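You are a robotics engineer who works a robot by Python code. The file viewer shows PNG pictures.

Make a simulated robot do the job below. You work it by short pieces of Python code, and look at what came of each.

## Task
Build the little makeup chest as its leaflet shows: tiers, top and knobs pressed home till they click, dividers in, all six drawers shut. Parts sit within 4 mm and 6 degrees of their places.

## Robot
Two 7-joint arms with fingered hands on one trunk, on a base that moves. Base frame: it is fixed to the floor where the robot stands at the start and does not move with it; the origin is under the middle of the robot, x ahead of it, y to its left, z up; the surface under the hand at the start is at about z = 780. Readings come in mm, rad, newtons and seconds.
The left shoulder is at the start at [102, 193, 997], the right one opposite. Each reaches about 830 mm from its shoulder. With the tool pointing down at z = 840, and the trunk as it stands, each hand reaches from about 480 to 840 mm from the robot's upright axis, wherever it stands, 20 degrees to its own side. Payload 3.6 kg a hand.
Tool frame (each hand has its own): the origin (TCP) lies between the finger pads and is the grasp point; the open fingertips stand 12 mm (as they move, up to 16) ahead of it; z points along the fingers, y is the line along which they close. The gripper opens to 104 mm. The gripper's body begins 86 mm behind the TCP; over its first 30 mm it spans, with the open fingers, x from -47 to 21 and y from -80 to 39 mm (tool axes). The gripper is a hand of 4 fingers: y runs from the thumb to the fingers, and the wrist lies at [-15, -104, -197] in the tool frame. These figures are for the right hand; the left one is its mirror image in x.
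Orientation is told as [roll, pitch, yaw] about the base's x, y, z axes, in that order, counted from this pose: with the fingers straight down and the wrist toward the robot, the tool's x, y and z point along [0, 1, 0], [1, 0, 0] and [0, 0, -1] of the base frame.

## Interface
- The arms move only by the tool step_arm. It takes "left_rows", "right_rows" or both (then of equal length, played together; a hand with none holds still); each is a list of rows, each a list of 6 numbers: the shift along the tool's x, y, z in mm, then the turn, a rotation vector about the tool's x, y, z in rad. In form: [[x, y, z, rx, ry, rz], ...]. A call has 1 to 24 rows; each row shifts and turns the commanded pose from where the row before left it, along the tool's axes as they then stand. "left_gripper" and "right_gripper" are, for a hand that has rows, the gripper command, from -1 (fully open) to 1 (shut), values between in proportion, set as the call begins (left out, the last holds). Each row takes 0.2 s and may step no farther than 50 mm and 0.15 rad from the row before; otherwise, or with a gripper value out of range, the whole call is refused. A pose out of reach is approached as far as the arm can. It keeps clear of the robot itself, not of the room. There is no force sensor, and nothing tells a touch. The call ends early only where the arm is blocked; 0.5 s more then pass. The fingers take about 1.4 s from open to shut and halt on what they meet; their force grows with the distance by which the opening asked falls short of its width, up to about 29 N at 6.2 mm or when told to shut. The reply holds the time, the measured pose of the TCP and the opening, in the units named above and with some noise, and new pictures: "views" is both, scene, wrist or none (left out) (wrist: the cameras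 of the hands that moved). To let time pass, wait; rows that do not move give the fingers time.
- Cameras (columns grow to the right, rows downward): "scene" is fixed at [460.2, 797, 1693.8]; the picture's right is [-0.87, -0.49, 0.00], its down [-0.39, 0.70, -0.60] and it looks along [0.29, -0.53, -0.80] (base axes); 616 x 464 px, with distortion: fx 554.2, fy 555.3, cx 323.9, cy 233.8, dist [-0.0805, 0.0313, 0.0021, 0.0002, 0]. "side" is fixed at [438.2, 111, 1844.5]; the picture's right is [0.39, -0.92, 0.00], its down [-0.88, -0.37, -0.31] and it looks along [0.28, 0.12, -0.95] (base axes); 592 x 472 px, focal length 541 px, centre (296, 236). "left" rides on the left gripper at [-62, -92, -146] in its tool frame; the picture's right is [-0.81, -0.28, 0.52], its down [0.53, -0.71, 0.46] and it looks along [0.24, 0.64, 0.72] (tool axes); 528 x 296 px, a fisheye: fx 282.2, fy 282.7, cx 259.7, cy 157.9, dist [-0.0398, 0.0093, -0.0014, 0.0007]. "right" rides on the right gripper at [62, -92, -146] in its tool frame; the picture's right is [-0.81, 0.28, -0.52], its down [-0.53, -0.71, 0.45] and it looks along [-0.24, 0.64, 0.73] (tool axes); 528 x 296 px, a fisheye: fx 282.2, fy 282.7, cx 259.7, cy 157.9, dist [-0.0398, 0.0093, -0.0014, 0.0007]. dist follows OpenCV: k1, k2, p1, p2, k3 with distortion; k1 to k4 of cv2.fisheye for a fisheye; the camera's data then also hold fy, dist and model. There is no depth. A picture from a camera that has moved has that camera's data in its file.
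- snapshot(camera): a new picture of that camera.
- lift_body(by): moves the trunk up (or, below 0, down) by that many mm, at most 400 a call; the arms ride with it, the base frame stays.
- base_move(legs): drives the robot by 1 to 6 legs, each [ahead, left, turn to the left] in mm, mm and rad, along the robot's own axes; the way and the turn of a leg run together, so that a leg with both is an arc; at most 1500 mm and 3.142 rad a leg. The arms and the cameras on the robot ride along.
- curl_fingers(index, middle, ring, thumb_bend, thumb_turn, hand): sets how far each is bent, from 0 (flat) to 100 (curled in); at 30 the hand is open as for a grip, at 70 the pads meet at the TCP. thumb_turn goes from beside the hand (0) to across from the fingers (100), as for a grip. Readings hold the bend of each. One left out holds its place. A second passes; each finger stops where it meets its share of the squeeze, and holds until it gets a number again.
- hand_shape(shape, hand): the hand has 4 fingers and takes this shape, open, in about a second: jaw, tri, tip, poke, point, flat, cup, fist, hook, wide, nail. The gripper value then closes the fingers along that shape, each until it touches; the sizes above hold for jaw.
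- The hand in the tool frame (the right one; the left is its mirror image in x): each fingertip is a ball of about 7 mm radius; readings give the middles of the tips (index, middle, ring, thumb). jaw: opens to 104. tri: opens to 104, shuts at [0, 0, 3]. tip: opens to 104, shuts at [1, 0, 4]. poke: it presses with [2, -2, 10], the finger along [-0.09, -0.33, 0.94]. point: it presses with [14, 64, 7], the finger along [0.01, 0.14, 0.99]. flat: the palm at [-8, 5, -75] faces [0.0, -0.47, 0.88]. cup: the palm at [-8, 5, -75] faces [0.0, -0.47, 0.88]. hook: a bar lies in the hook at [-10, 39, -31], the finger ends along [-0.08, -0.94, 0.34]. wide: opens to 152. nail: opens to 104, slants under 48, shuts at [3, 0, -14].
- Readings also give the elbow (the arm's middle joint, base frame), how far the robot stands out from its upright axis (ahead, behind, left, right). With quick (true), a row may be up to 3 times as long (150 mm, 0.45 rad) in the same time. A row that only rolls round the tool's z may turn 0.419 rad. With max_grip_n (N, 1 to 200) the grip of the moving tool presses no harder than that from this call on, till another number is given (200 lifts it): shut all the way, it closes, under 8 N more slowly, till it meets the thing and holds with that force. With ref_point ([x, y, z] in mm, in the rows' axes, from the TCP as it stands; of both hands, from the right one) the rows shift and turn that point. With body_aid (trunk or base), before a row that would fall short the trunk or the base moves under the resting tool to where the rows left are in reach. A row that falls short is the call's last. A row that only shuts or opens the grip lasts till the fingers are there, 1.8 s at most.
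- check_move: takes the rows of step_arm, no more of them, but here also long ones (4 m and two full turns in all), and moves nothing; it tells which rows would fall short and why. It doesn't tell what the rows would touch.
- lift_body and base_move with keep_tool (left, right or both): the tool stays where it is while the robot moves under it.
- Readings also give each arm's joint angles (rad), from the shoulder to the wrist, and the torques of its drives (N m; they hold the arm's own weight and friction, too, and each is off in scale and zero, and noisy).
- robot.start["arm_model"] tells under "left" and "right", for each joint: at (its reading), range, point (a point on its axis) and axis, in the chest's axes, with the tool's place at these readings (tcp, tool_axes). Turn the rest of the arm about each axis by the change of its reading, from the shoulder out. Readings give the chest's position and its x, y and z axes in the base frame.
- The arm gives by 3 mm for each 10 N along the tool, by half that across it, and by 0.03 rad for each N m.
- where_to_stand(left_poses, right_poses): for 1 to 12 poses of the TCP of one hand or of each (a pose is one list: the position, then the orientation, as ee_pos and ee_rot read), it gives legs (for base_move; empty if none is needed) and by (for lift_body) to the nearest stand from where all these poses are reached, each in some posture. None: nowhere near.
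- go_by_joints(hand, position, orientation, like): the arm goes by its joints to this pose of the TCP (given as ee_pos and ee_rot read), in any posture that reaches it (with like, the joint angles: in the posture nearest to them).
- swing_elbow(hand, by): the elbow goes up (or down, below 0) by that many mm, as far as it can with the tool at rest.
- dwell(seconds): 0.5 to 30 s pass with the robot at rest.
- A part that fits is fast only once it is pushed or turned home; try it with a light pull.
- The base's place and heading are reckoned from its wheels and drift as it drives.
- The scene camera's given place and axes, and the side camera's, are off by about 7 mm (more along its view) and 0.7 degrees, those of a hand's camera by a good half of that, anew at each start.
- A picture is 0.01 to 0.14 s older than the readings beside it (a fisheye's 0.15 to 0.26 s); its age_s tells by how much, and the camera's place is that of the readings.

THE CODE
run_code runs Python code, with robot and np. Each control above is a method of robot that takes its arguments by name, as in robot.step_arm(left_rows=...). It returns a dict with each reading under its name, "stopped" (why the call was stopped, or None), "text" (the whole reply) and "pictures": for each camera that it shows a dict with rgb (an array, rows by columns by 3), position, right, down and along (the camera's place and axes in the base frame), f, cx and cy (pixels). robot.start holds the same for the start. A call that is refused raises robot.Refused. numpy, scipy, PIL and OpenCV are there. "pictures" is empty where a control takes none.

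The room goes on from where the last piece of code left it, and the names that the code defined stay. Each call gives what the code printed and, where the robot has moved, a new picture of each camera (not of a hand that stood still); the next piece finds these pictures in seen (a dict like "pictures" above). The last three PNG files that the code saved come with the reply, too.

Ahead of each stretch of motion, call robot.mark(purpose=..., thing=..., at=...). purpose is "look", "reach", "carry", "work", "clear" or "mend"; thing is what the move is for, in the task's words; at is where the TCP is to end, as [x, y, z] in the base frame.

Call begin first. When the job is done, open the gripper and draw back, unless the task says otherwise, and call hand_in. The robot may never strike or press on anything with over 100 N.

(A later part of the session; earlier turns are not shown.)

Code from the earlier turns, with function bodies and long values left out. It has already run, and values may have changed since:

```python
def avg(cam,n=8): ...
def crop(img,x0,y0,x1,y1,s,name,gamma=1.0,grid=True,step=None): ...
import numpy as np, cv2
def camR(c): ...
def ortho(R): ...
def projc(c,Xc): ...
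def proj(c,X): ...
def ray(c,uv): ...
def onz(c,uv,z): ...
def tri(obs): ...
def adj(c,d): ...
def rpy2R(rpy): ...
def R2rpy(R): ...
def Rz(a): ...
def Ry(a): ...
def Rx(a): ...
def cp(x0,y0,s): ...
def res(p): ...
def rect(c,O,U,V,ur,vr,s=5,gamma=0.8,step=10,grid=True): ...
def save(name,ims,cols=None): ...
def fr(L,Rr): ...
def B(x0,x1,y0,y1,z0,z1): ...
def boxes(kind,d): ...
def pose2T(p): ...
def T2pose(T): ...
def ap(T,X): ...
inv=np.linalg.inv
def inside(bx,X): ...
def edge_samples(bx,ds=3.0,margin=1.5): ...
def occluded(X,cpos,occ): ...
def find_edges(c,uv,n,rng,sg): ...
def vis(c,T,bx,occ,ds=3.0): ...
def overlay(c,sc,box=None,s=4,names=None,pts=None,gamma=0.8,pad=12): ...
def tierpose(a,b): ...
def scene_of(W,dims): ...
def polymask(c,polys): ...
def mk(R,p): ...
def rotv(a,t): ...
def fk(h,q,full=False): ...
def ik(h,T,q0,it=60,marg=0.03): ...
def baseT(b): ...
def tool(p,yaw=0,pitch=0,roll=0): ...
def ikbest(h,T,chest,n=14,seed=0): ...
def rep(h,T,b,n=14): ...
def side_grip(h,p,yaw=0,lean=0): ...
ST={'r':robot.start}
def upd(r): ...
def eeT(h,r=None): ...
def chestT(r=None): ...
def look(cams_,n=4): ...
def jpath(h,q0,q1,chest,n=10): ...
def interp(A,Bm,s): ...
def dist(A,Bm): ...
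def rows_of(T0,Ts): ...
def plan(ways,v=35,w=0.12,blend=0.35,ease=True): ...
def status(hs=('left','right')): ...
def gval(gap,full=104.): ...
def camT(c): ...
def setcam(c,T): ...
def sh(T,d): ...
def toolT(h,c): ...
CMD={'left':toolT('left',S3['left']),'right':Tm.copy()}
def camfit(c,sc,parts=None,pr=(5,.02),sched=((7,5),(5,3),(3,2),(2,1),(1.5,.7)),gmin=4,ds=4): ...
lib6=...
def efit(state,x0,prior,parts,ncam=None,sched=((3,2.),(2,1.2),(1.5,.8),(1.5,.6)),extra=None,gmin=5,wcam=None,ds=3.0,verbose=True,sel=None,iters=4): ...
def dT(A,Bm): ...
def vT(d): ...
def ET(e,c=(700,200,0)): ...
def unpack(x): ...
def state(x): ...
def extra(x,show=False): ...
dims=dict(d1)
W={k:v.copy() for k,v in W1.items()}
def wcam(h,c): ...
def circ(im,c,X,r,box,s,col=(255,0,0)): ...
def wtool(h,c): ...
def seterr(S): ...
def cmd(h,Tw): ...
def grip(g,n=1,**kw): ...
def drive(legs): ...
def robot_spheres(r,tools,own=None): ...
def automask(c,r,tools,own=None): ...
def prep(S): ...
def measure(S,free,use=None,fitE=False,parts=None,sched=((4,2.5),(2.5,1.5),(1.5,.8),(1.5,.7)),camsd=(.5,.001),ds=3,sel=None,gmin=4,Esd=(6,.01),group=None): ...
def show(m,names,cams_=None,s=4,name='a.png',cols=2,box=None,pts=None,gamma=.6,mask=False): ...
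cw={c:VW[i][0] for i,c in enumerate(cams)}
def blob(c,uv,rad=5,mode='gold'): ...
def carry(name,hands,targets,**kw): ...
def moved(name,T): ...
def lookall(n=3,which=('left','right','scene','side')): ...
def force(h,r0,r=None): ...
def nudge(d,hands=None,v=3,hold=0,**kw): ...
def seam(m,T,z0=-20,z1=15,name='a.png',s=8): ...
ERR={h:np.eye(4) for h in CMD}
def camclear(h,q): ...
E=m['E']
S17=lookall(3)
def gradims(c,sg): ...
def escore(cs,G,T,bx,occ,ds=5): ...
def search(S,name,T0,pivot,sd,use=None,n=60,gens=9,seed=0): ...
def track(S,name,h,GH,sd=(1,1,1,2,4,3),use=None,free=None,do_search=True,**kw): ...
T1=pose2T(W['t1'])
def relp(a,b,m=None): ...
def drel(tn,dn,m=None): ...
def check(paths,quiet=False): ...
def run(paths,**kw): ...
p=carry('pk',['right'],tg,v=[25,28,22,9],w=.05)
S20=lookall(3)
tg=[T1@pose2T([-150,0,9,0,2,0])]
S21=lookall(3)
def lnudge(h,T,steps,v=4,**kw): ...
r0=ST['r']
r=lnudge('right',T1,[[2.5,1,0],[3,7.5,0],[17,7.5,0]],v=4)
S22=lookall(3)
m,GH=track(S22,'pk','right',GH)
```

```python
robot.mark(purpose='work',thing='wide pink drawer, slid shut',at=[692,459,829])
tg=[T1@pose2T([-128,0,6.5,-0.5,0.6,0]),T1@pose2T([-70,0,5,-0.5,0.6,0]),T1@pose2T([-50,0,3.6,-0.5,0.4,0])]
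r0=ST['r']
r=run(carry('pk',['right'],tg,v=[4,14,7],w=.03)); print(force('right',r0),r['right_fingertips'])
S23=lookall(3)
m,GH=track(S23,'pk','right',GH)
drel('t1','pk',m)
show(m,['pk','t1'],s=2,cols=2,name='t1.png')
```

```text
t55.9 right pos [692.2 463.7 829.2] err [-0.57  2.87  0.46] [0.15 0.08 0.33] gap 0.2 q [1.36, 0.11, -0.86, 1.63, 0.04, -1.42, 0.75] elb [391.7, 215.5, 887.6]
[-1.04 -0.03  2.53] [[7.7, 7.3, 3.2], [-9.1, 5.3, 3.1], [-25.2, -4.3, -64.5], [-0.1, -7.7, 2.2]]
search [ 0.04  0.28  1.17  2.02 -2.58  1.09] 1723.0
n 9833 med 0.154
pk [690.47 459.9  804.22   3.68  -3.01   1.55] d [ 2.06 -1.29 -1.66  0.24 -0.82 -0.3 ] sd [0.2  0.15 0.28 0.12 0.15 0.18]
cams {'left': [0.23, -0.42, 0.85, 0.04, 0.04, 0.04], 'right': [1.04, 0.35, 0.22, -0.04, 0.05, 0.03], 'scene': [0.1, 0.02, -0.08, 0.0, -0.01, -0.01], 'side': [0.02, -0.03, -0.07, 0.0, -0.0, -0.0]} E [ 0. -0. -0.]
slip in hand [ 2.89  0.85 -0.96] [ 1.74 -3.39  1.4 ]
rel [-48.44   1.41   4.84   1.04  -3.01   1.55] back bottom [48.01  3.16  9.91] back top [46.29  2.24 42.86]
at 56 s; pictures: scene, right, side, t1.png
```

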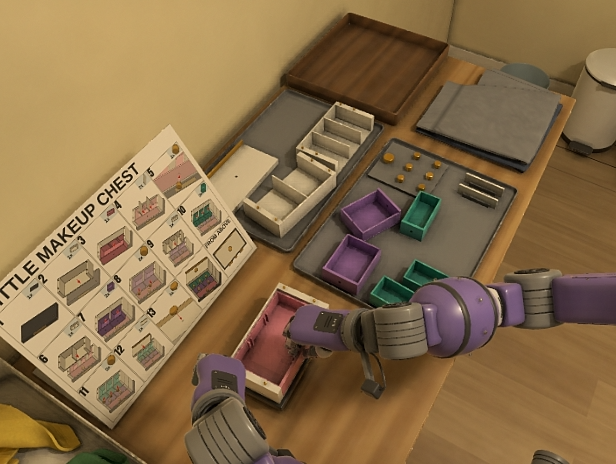

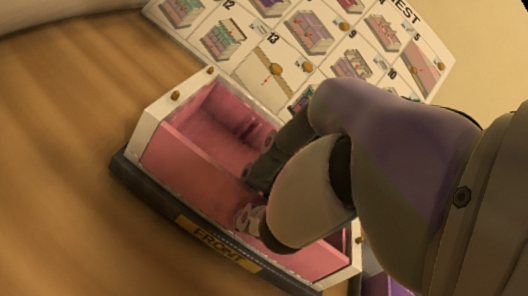

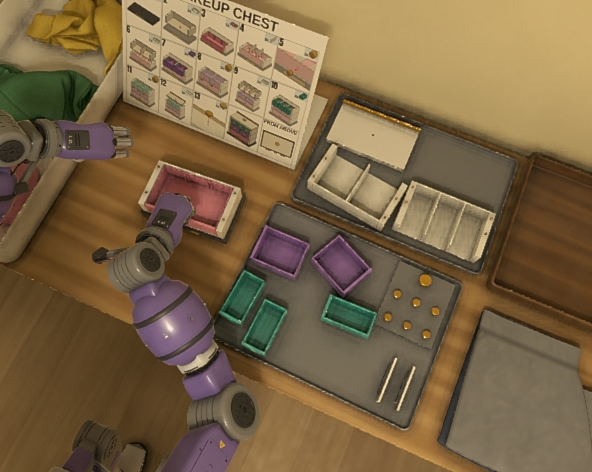

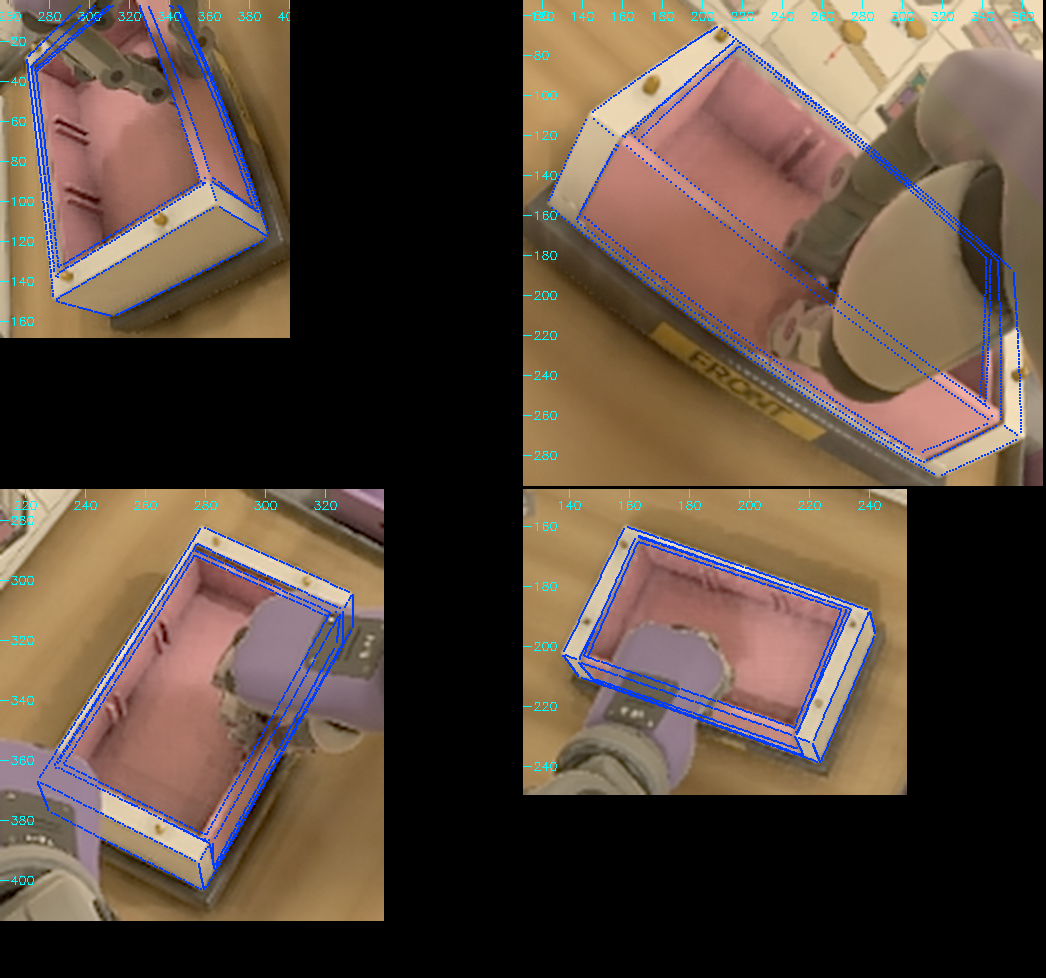

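```python
lib9='''
def hue_ok(k,p):
    R,G,Bl=p[...,0],p[...,1],p[...,2]; s=R+G+Bl+10
    if k=='pk': return ((R-G)/s>.075)&((G-Bl)/s<.075)
    if k=='pu': return ((Bl-G)/s>.02)&((R-G)/s>.03)
    if k=='gr': return ((G-R)/s>.04)
    return np.ones(R.shape,bool)
CUR={'k':None}
def find_edges(c,uv,n,rng,sg):
    im=c.get('frgb'); im=c['rgb'].astype(np.float32) if im is None else im
    s=np.arange(-rng-2,rng+2.01,0.25); t=np.stack([-n[:,1],n[:,0]],1); prof=0
    for k in(-1,0,1):
        P=(uv[:,None,:]+s[None,:,None]*n[:,None,:]+k*t[:,None,:]).astype(np.float32)
        prof=prof+cv2.remap(im.astype(np.float32),P[...,0],P[...,1],cv2.INTER_CUBIC,borderMode=cv2.BORDER_REPLICATE)/3
    g=np.linalg.norm(prof[:,8:-4]-prof[:,4:-8],axis=2); s=s[6:-6]; ok=hue_ok(CUR['k'],prof); ok=ok[:,2:-10]|ok[:,10:-2]
    pk=np.zeros_like(g,bool); pk[:,1:-1]=(g[:,1:-1]>=g[:,:-2])&(g[:,1:-1]>=g[:,2:])
    sc=np.sqrt(g)*pk*ok*np.exp(-.5*(s/sg)**2)
    j=np.clip(sc.argmax(1),1,len(s)-2); i=np.arange(len(uv))
    a,b,cc=g[i,j-1],g[i,j],g[i,j+1]; den=a-2*b+cc; off=np.where(den<-1e-6,.5*(a-cc)/np.minimum(den,-1e-6),0)
    return s[j]+.25*np.clip(off,-1,1), b*(sc.max(1)>0)
'''
exec(lib9); open('lib.py','a').write(lib9)
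exec(lib6.replace("d,g=find_edges(c,uv,n,rng,sg)","CUR['k']=kind.get(nm); d,g=find_edges(c,uv,n,rng,sg)"))
W['pk']=T2pose(T1@pose2T([-50,0,3.3,0,0,0]))
m=measure(S23,{'pk':[1.5,1,1,1,1.5,1]},sched=((2.5,1.5),(1.5,.8),(1.5,.7)))
drel('t1','pk',m); W['pk']=m['W']['pk']
show(m,['pk'],['left','right'],s=3,cols=2,name='t2.png')
```

```text
n 9650 med 0.15
pk [689.38 458.26 803.27   3.18   0.34   0.73] d [ 0.4  -0.16  0.59  0.54  0.34  0.73] sd [0.21 0.17 0.29 0.13 0.17 0.2 ]
cams {'left': [0.18, -0.32, 0.98, 0.05, 0.04, 0.03], 'right': [0.79, 0.48, 0.51, -0.03, 0.04, 0.01], 'scene': [0.11, 0.03, -0.11, 0.0, -0.01, -0.01], 'side': [0.03, -0.03, -0.1, 0.0, -0.0, -0.0]} E [ 0. -0. -0.]
rel [-49.61  -0.18   3.89   0.54   0.34   0.73] back bottom [46.99  0.73  3.31] back top [47.19  0.31 36.31]
at 56 s; pictures: t2.png
```

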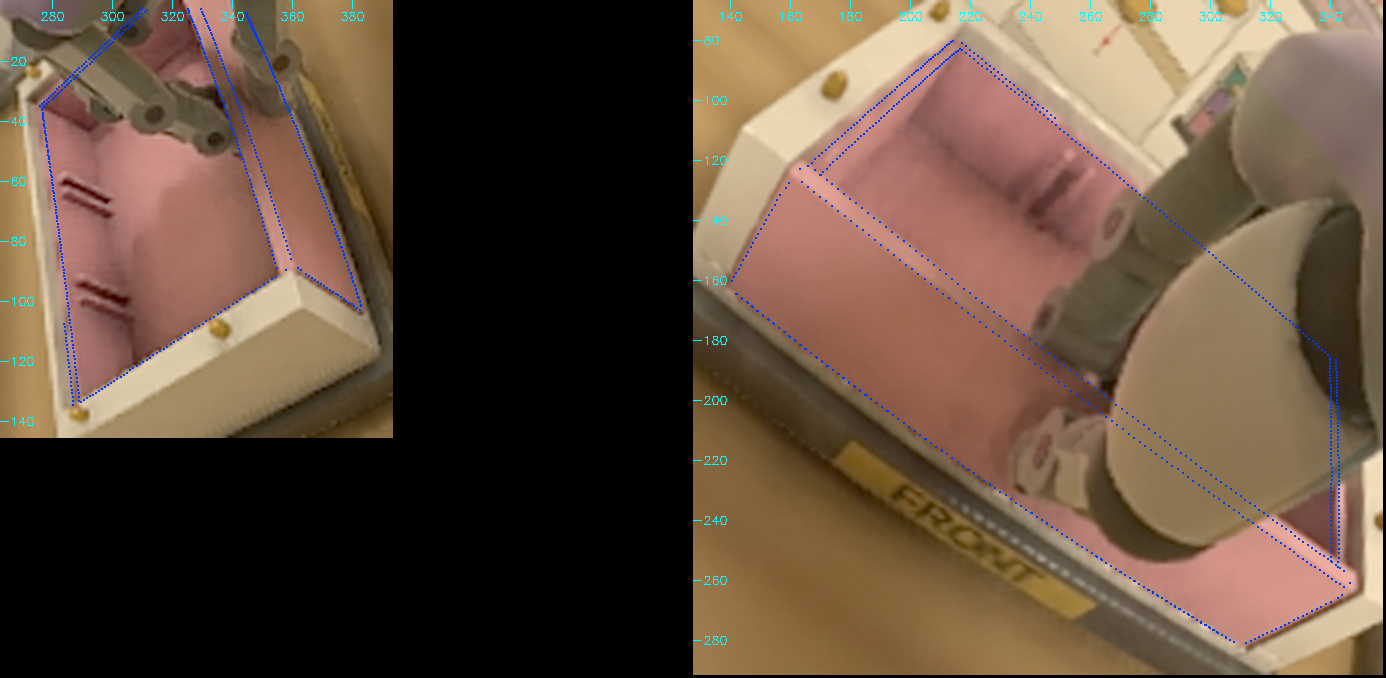

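```python
Tt=m['tools']['right']
ims=[rect(m['cams']['left'],ap(Tt,[12,0,0]),Tt[:3,1],-Tt[:3,2],(-80,70),(-20,100),5,.6)]
C,tl=prep(S23); ims.append(rect(C['scene'],ap(Tt,[12,0,0]),Tt[:3,1],-Tt[:3,2],(-80,70),(-20,100),5,.6))
C,tl=prep(S21); Tt=tl['right']; ims.append(rect(C['right'],ap(Tt,[8,0,0]),Tt[:3,1],-Tt[:3,2],(-80,70),(-20,100),5,.6))
C,tl=prep(S17); Tt=tl['right']; ims.append(rect(C['scene'],ap(Tt,[8,0,0]),Tt[:3,1],-Tt[:3,2],(-80,70),(-20,100),5,.6))
save('a.png',ims,2)
Td=pose2T(W['dv1'])
save('b.png',[rect(c,ap(Td,[0,2,0]),Td[:3,0],Td[:3,2],(-60,60),(-15,40),6,.55) for c in(cw['scene'],cw['left'])]+[rect(c,ap(Td,[0,0,6]),Td[:3,0],Td[:3,1],(-60,60),(-50,20),6,.55) for c in(cw['side'],cw['right'])],2)
```

```text
at 56 s; pictures: a.png, b.png
```

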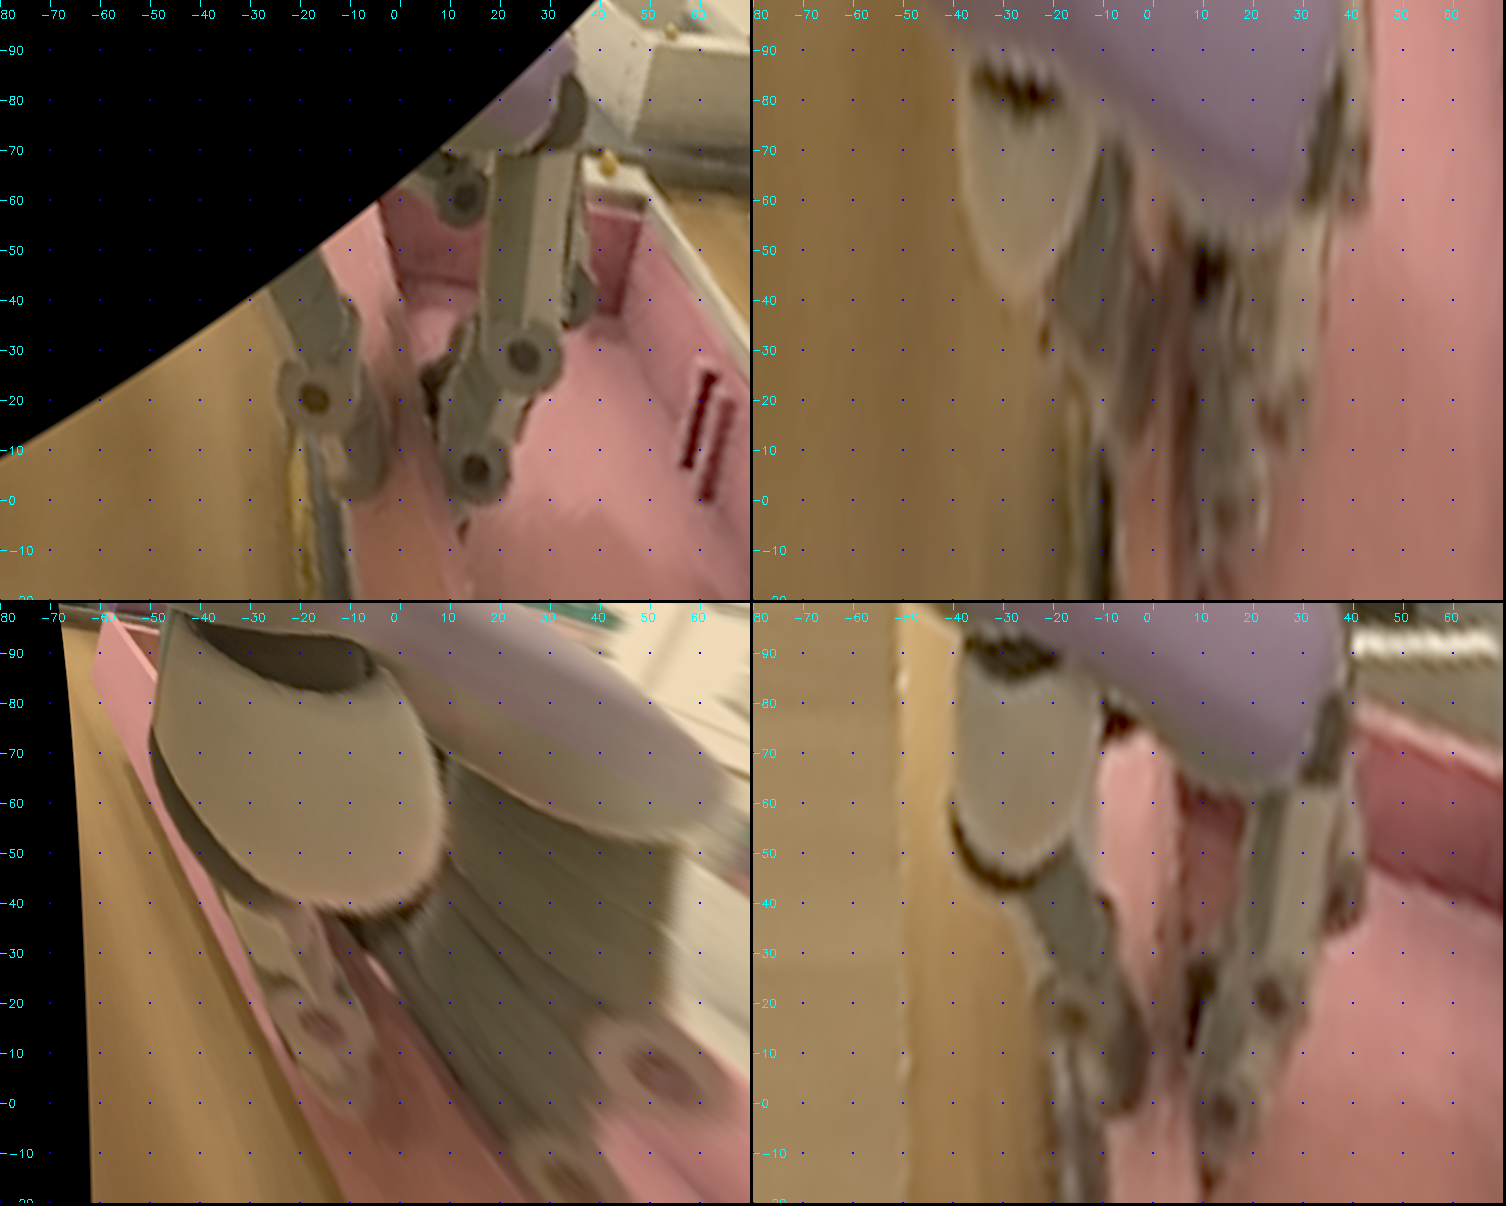

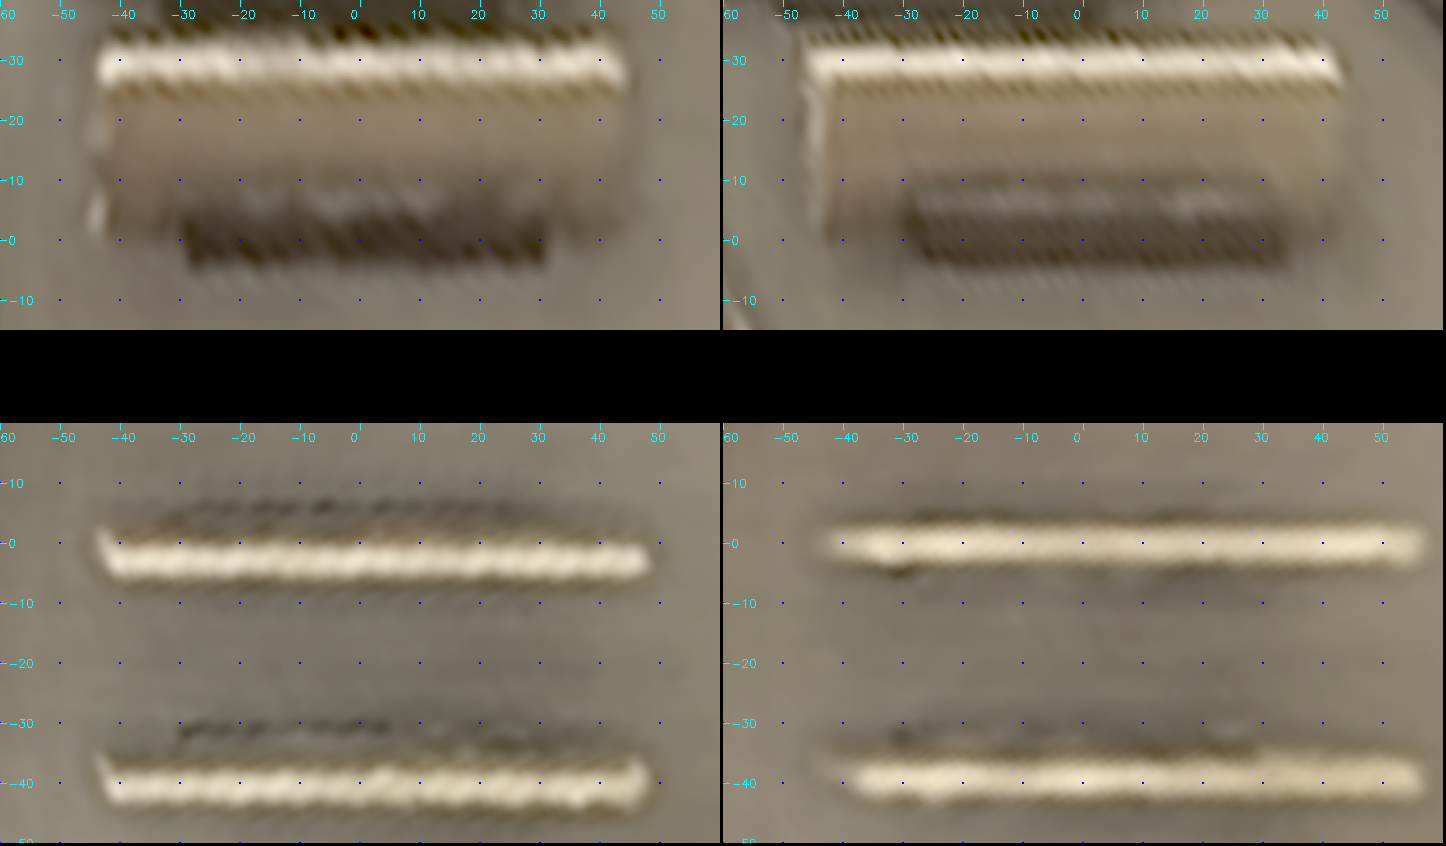

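```python
seterr(S23); ERR['right']=np.eye(4)
robot.mark(purpose='clear',thing='wide pink drawer',at=[685,463,885])
r=run({'right':[CMD['right']]*2},grip={'right':gval(23)}); print(r['right_fingertips'])
def dvgrip(T): return T@side_grip('right',[0,0,22.5],4,15)
Gd=dvgrip(pose2T(W['dv1']))
up=sh(CMD['right'],[-6,0,55])
robot.mark(purpose='reach',thing='first divider',at=Gd[:3,3].round().tolist())
p=plan({'right':[up,cmd('right',side_grip('right',[615,220,900],-45,10)),cmd('right',sh(Gd,[0,8,75])),cmd('right',sh(Gd,[0,0,40]))]},v=[16,36,36,16],w=.12)
if check(p):
    r=run(p); print(r['right_fingertips'],camclear('right',r['right_joint angles']))
    S24=lookall(3)
    m=measure(S24,{'dv1':[1,1,.3,1,0,1],'dv2':[1,1,.3,1,0,1],'pk':[1,1,.5,.7,.3,.3]},sched=((2.5,1.5),(1.5,.8),(1.5,.7))); drel('t1','pk',m)
    show(m,['dv1','dv2'],['right'],s=5,cols=1,name='t1.png')
```

```text
t57.4 right pos [692.5 463.6 829.6] err [-0.27  2.77  0.86] [ 0.25 -0.25  0.35] gap 23.9 q [1.36, 0.11, -0.86, 1.63, 0.04, -1.42, 0.75] elb [391.7, 215.5, 887.6]
[[9.1, 17.9, 4.3], [-8.6, 19.1, 3.2], [-24.9, -6.9, -56.0], [-0.7, -19.2, 2.2]]
21 rows: every row is in reach
t62.0 right pos [564.4 -29.7 844.5] err [ 2.96  1.25 -2.88] [ 0.52 -0.05  0.15] gap 23.9 q [1.14, 1.09, -0.2, 1.22, 1.74, -1.7, -1.79] elb [263.7, -49.9, 984.5]
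[[9.1, 17.9, 4.3], [-8.6, 19.1, 3.2], [-24.9, -6.9, -56.0], [-0.7, -19.2, 2.2]] (58, 73)
n 11571 med 0.164
dv1 [559.15 -31.45 785.05  -1.91   0.     1.15] d [0.24 1.32 0.17 0.29 0.   1.15] sd [0.24 0.28 0.23 0.32 0.   0.5 ]
dv2 [557.42 -69.53 784.98  -2.27   0.    -1.  ] d [-0.02  0.27  0.1  -0.12  0.   -1.  ] sd [0.26 0.35 0.27 0.21 0.   0.6 ]
pk [688.86 458.95 803.74   2.83   0.51   0.36] d [-0.52  0.69  0.47 -0.36  0.17 -0.38] sd [0.14 0.17 0.2  0.1  0.13 0.12]
cams {'left': [0.45, -0.5, 0.83, 0.05, 0.04, 0.0], 'right': [-0.36, 0.29, -0.45, 0.02, 0.01, 0.02], 'scene': [0.07, -0.07, 0.05, -0.0, -0.01, 0.01], 'side': [0.03, -0.02, -0.03, 0.0, -0.0, 0.0]} E [-0. -0. -0.]
rel [-50.09   0.54   4.37   0.19   0.51   0.36] back bottom [46.51  0.85  3.5 ] back top [46.8   0.65 36.5 ]
at 62 s; pictures: scene, right, side, t1.png
```

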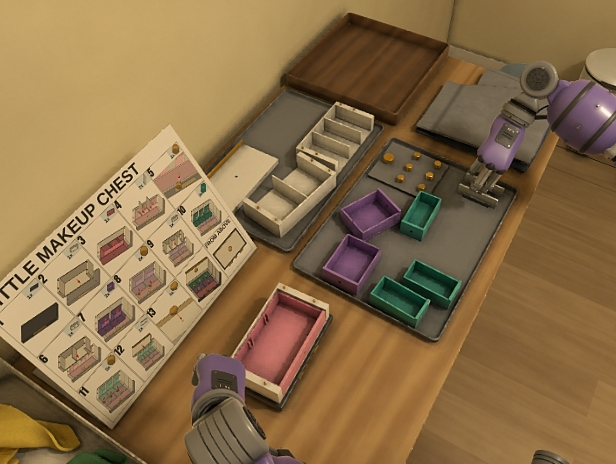

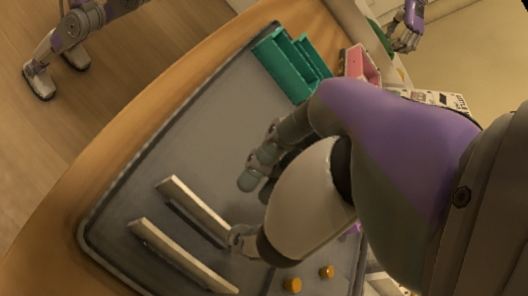

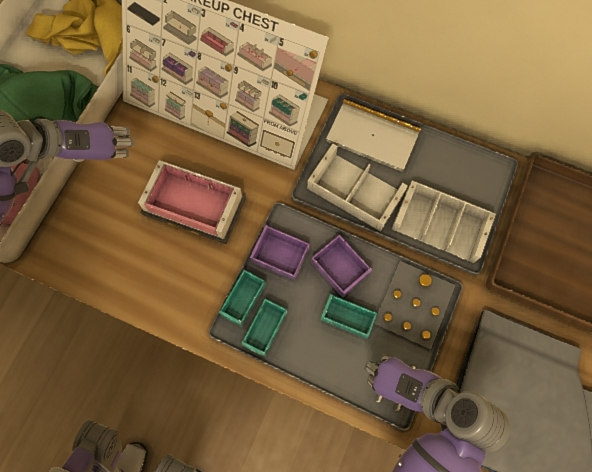

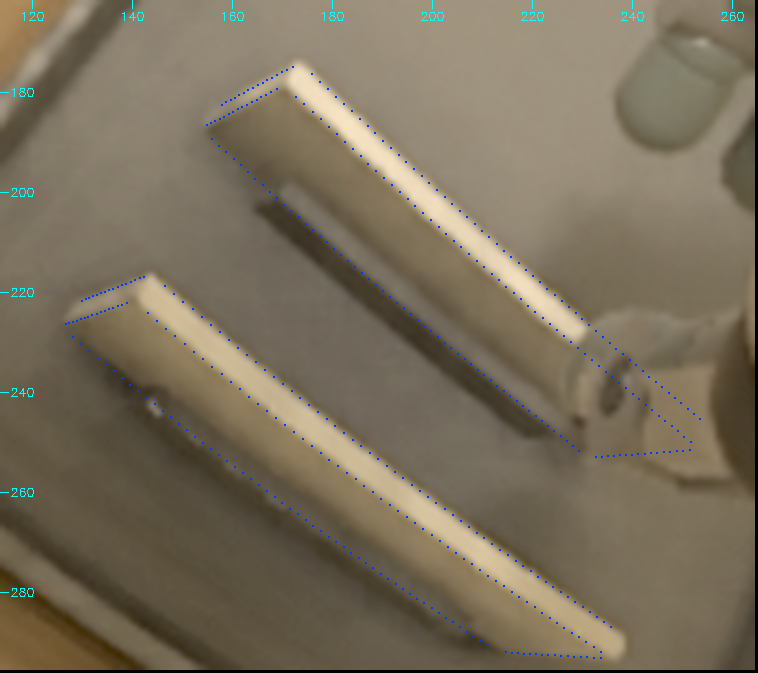

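```python
dims['vT']=3.4
W['pk']=T2pose(T1@pose2T([-50.1,0.4,3.4,0.15,0,0]))
for k in('dv1','dv2'): W[k][:2]=(W[k][:2]+m['W'][k][:2])/2
W['dv1'][1]=-32.3
def seterr2(m,h): ERR[h]=inv(E@CMD[h])@m['tools'][h]
seterr2(m,'right'); print(T2pose(ERR['right']))
Gd=dvgrip(pose2T(W['dv1']))
r=run(plan({'right':[cmd('right',sh(Gd,[0,0,18])),cmd('right',Gd)]},v=[12,8]))
r=grip({'right':1}); print(r['right_fingertips'])
S25=lookall(2,('left','right')); GH=inv(wtool('right',S25['right']))@pose2T(W['dv1']); print(T2pose(inv(Gd)@wtool('right',S25['right'])))
robot.mark(purpose='carry',thing='first divider',at=[741,486,828])
r=lnudge('right',np.eye(4),[[0,0,15],[0,0,55]],v=[6,16]); print(r['right_fingertips'])
S26=lookall(3)
m,GH=track(S26,'dv1','right',GH,sd=(1,1,1,6,4,4),use=['right','scene','side'])
show(m,['dv1'],['right','scene','side'],s=4,cols=3,name='t2.png')
```

```text
[-1.66  1.05  1.64  0.02 -0.17 -0.49]
t63.3 right pos [562.1 -30.7 806.7] err [ 2.53  0.89 -1.85] [ 0.2  -0.06  0.26] gap 23.9 q [1.08, 1.07, -0.2, 1.2, 1.71, -1.65, -1.85] elb [253.9, -45.0, 973.3]
t64.6 right pos [562.1 -30.  807.4] err [ 2.53  1.59 -1.15] [ 0.2  -0.06  0.15] gap 0.0 q [1.08, 1.07, -0.2, 1.2, 1.71, -1.65, -1.84] elb [253.9, -45.0, 973.3]
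[[9.9, 2.7, 4.3], [-8.6, 4.1, 3.5], [-24.8, -7.0, -56.9], [-0.3, -10.4, 2.6]]
[-0.63  0.07  0.8  -0.11  0.09  0.29]
t66.3 right pos [561.2 -30.5 863.2] err [ 1.63  1.09 -0.35] [ 0.2  -0.06  0.26] gap 0.0 q [1.16, 1.11, -0.18, 1.25, 1.74, -1.74, -1.75] elb [262.5, -48.6, 991.0]
[[6.1, 5.8, 4.9], [-8.8, 4.4, 2.8], [-24.8, -5.3, -65.0], [-0.1, -7.9, 2.1]]
search [-0.44 -0.46  0.5  -2.5   0.64 -1.04] 258.0
n 11566 med 0.284
dv1 [558.62 -34.62 841.68  -4.35  -0.94  -3.87] d [ 1.69  0.11 -0.66 -1.2  -1.51 -1.22] sd [0.3  0.34 0.43 0.45 0.74 0.83]
cams {'left': [0.52, -0.71, 0.42, -0.01, -0.02, -0.01], 'right': [0.83, 0.6, -0.71, 0.01, 0.05, 0.03], 'scene': [-0.01, 0.06, 0.66, -0.0, -0.02, 0.03], 'side': [0.06, -0.13, 0.37, 0.01, -0.0, 0.01]} E [ 0. -0.  0.]
slip in hand [ 0.27 -0.6  -1.09] [-3.8  -0.81 -2.25]
at 66 s; pictures: scene, right, side, t2.png
```

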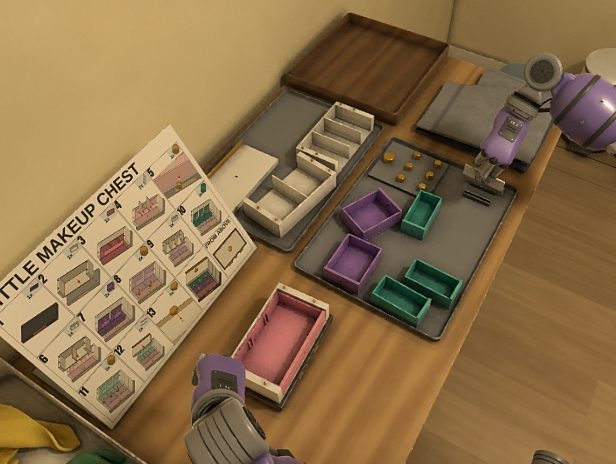

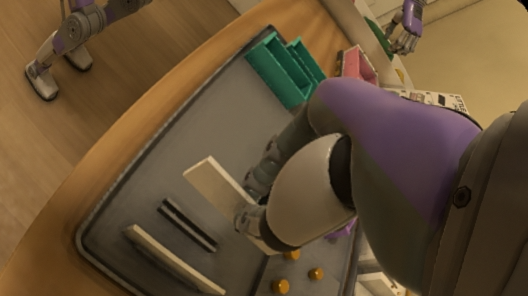

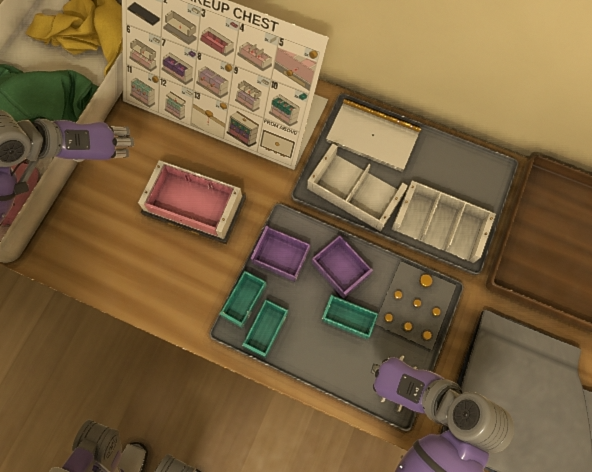

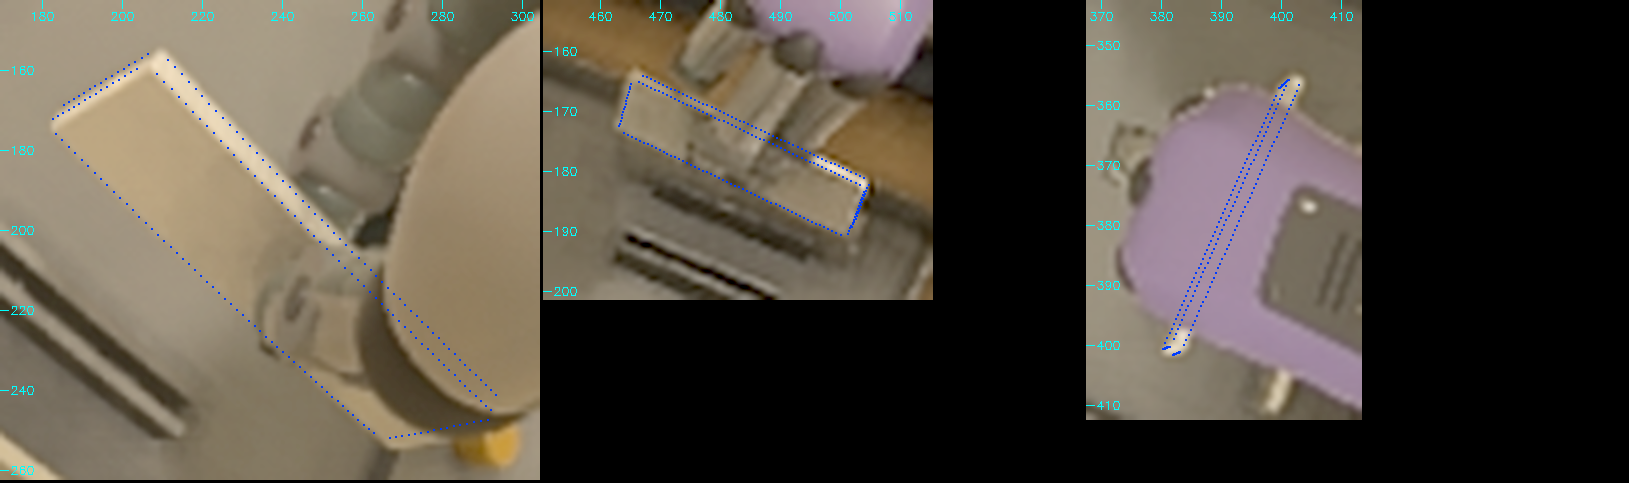

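```python
tray=['pu1','pu2','g1','g2','g3','dv2','hold']
m=measure(S26,{'hold':[4,4,.1,1.5,0,0],'dv1':[2,2,2,3,3,3]},group={'hold':[k for k in tray if k!='hold']},sched=((5,3),(3,2),(2,1),(1.5,.7)))
for k in tray: W[k]=m['W'][k]
m=measure(S26,dict({k:[1.5,1.5,.1,1.5,0,0] for k in tray},dv1=[2,2,2,3,3,3]))
show(m,tray,['side','scene'],s=3,cols=2,name='t1.png')
```

```text
n 11574 med 0.185
hold [719.71 -37.98 791.78  -2.05  -0.    -0.  ] d [ 0.08 -1.64  0.03  0.26 -0.   -0.  ] sd [0.13 0.09 0.09 0.03 0.   0.  ]
dv1 [559.04 -35.23 841.77  -4.1   -1.15  -4.03] d [ 0.42 -0.6   0.09  0.25 -0.22 -0.16] sd [0.3  0.34 0.43 0.44 0.7  0.83]
cams {'left': [0.53, -0.7, 0.44, -0.01, -0.02, -0.01], 'right': [0.16, 0.71, -0.87, 0.02, 0.05, 0.01], 'scene': [0.06, -0.01, 0.13, 0.0, -0.01, 0.01], 'side': [0.02, -0.06, 0.02, 0.0, -0.0, -0.0]} E [ 0. -0.  0.]
n 11569 med 0.179
pu1 [708.85 296.92 784.91 -90.7   -0.     0.  ] d [-0.13  0.03  0.01  0.06  0.    0.  ] sd [0.22 0.16 0.1  0.21 0.   0.  ]
pu2 [709.72  82.09 784.91  63.69   0.    -0.  ] d [ 0.02 -0.02  0.   -0.   -0.   -0.  ] sd [0.22 0.17 0.1  0.22 0.   0.  ]
g1 [546.23 282.93 784.87  -5.26  -0.    -0.  ] d [-0.09 -0.04 -0.03 -0.1   0.    0.  ] sd [0.14 0.23 0.09 0.22 0.   0.  ]
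g2 [510.11 218.16 784.94  -3.05  -0.    -0.  ] d [-0.07 -0.26  0.03  0.26 -0.    0.  ] sd [0.14 0.23 0.09 0.21 0.   0.  ]
g3 [641.5  123.13 784.9  -89.3   -0.     0.  ] d [ 0.07 -0.05 -0.    0.04  0.    0.  ] sd [0.22 0.19 0.1  0.22 0.   0.  ]
dv2 [557.61 -71.99 784.9   -2.15  -0.    -0.  ] d [-0.05  0.05 -0.01 -0.26 -0.   -0.  ] sd [0.31 0.32 0.1  0.24 0.   0.  ]
hold [719.96 -38.43 791.79  -2.09  -0.    -0.  ] d [ 0.25 -0.45  0.01 -0.03  0.    0.  ] sd [0.19 0.18 0.1  0.18 0.   0.  ]
dv1 [558.57 -34.71 842.43  -4.28  -0.98  -3.7 ] d [-0.05 -0.08  0.75  0.07 -0.04  0.17] sd [0.3  0.35 0.43 0.45 0.69 0.82]
cams {'left': [0.52, -0.71, 0.42, -0.01, -0.02, -0.01], 'right': [0.22, -0.15, 0.39, 0.02, 0.05, 0.03], 'scene': [0.04, 0.01, 0.09, 0.0, -0.01, -0.01], 'side': [0.03, -0.08, -0.04, 0.0, -0.0, -0.01]} E [-0. -0.  0.]
at 66 s; pictures: none, as the robot has not moved
```

View /workdir/runs/start0/t1.png

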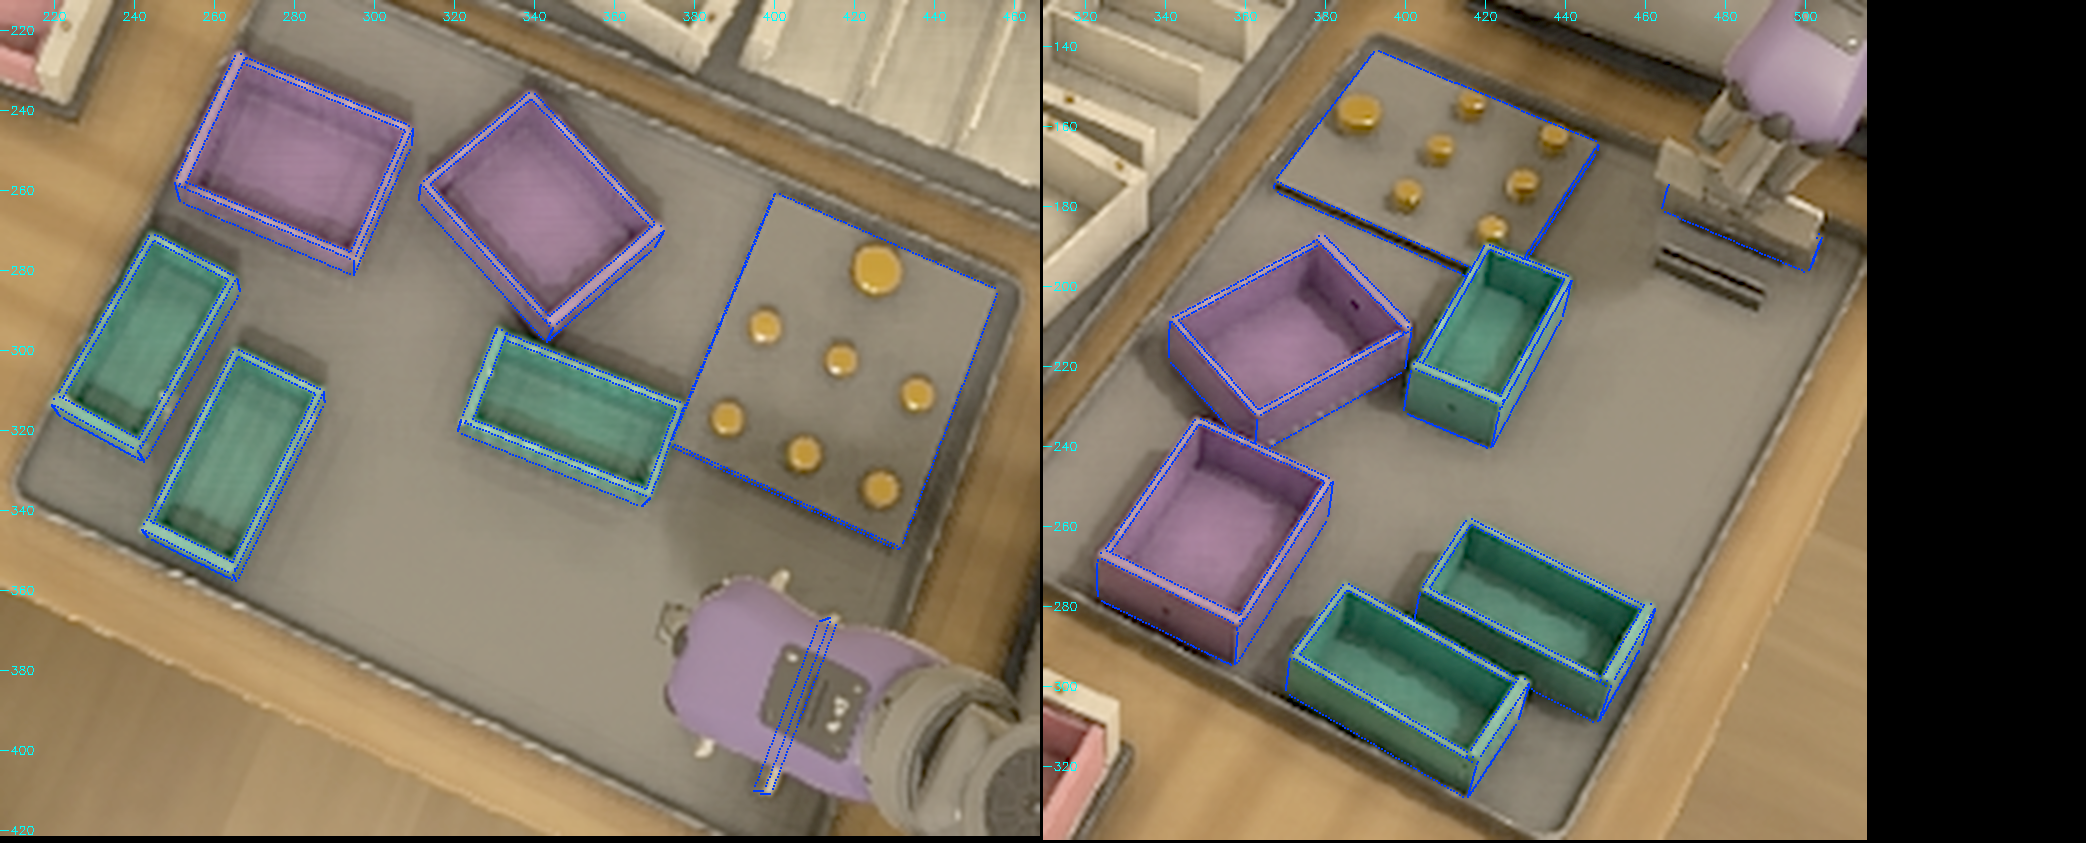

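```python
for k in tray+['dv1']: W[k]=m['W'][k]
GH=inv(m['tools']['right'])@pose2T(W['dv1'])
Tp=pose2T(W['pk'])
def slot(s,z): return Tp@pose2T([49.3,25.5*s,z,0,0,0])
tg=[pose2T([600,120,868,-3,0,0]),sh(slot(1,62),[-25,-40,0]),slot(1,46)]
p=carry('dv1',['right'],tg,v=[32,36,14],w=.08)
if check(p):
    r=run(p); moved('dv1',tg[-1]); print(r['right_fingertips'],camclear('right',r['right_joint angles']))
    S27=lookall(4)
    m,GH=track(S27,'dv1','right',GH,sd=(1,1,1,3,2,3))
    print('rel',relp('pk','dv1',m))
    show(m,['dv1','pk'],s=3,cols=2,name='t2.png')
```

```text
20 rows: every row is in reach
t70.7 right pos [737.8 490.8 869.6] err [ 0.74  2.18 -0.36] [0.3  0.08 0.34] gap 0.0 q [1.85, -0.03, -0.77, 0.66, 1.34, -1.33, -1.34] elb [458.7, 257.8, 1022.9]
[[7.8, 5.2, 4.3], [-11.2, 5.8, 4.3], [-24.4, -4.3, -65.7], [-1.3, -6.5, 2.1]] (68, 64)
search [-1.07  0.22  0.64 -5.57  1.85  8.47] 269.0
n 7659 med 0.186
dv1 [734.9  485.19 847.92  10.88   3.37  -5.7 ] d [ 0.57 -1.14 -1.8  -0.35  1.04 -0.38] sd [0.24 0.29 0.29 0.53 0.53 0.72]
cams {'left': [0.83, -0.29, 0.57, -0.0, 0.01, 0.02], 'right': [-1.07, 0.95, 0.19, -0.04, -0.06, -0.03], 'scene': [0.04, -0.08, 0.15, 0.0, -0.01, 0.0], 'side': [0.05, -0.08, 0.06, 0.0, 0.0, -0.01]} E [-0. -0.  0.]
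slip in hand [-0.94 -1.95  0.41] [-5.94  2.87  8.17]
rel [47.27 24.1  45.14  8.09  3.37 -5.7 ]
at 71 s; pictures: scene, right, side, t2.png
```

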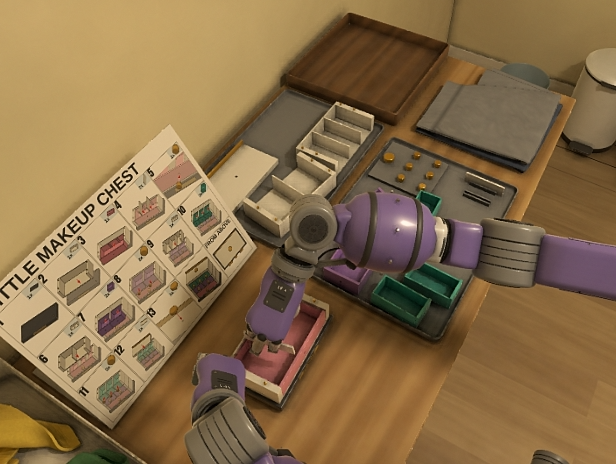

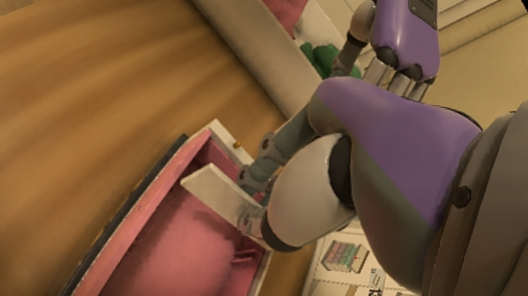

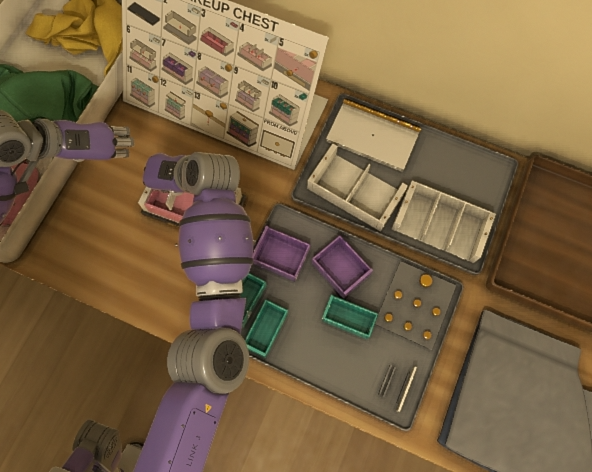

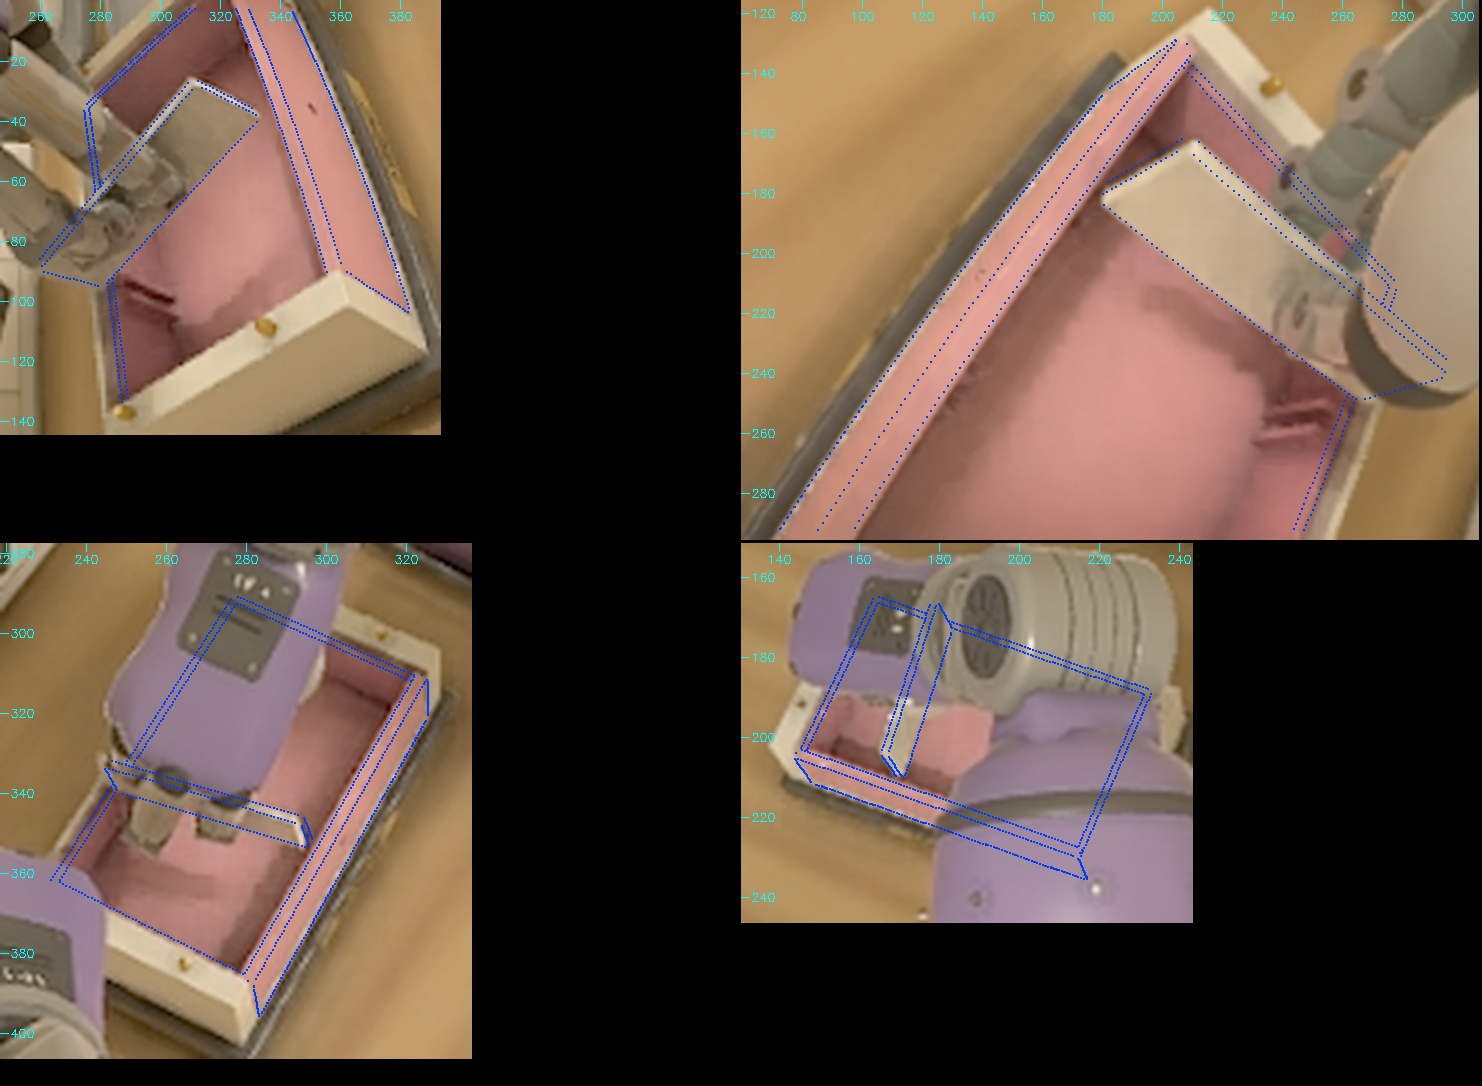

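```python
tg=[slot(1,41)]
r=run(carry('dv1',['right'],tg,v=4,w=.04)); moved('dv1',tg[-1]); print(r['right_fingertips'],camclear('right',r['right_joint angles']))
S28=lookall(4)
m,GH=track(S28,'dv1','right',GH,sd=(.7,.7,.7,3,2,3))
def dvrel(name,m):
    T=inv(pose2T(m['W']['pk']))@pose2T(m['W'][name]); print('rel',T2pose(T),'front',ap(T,[-42.7,0,0]),'back',ap(T,[42.7,0,0])); return T
dvrel('dv1',m)
show(m,['dv1'],s=4,cols=2,name='t1.png')
```

```text
t72.4 right pos [738.2 489.8 865.6] err [ 0.19  2.04 -0.23] [ 0.46 -0.26  0.41] gap 0.0 q [1.7, 0.08, -0.74, 0.96, 1.29, -1.19, -1.15] elb [446.9, 222.0, 977.9]
[[10.8, 5.2, 4.1], [-10.3, 6.1, 3.9], [-24.4, -4.3, -65.7], [-0.3, -9.0, 1.8]] (76, 55)
search [-2.35  0.94 -0.98 -0.95  0.8   2.81] 327.0
n 7588 med 0.186
dv1 [735.35 486.54 843.73   4.4    0.41   0.39] d [ 1.45 -1.44 -0.39 -1.26 -0.24  1.17] sd [0.21 0.26 0.25 0.42 0.45 0.63]
cams {'left': [0.45, -0.63, 0.61, 0.03, -0.0, 0.01], 'right': [-0.96, 0.75, 0.29, -0.05, -0.01, -0.02], 'scene': [0.04, -0.08, 0.22, 0.0, -0.01, -0.0], 'side': [0.06, -0.07, 0.11, 0.0, 0.0, -0.01]} E [ 0. -0. -0.]
slip in hand [-1.27 -0.36 -0.1 ] [0.28 0.59 1.57]
rel [47.79 25.42 40.95  1.61  0.41  0.39] front [ 5.11 24.22 41.25] back [90.47 26.62 40.65]
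at 72 s; pictures: scene, right, side, t1.png
```

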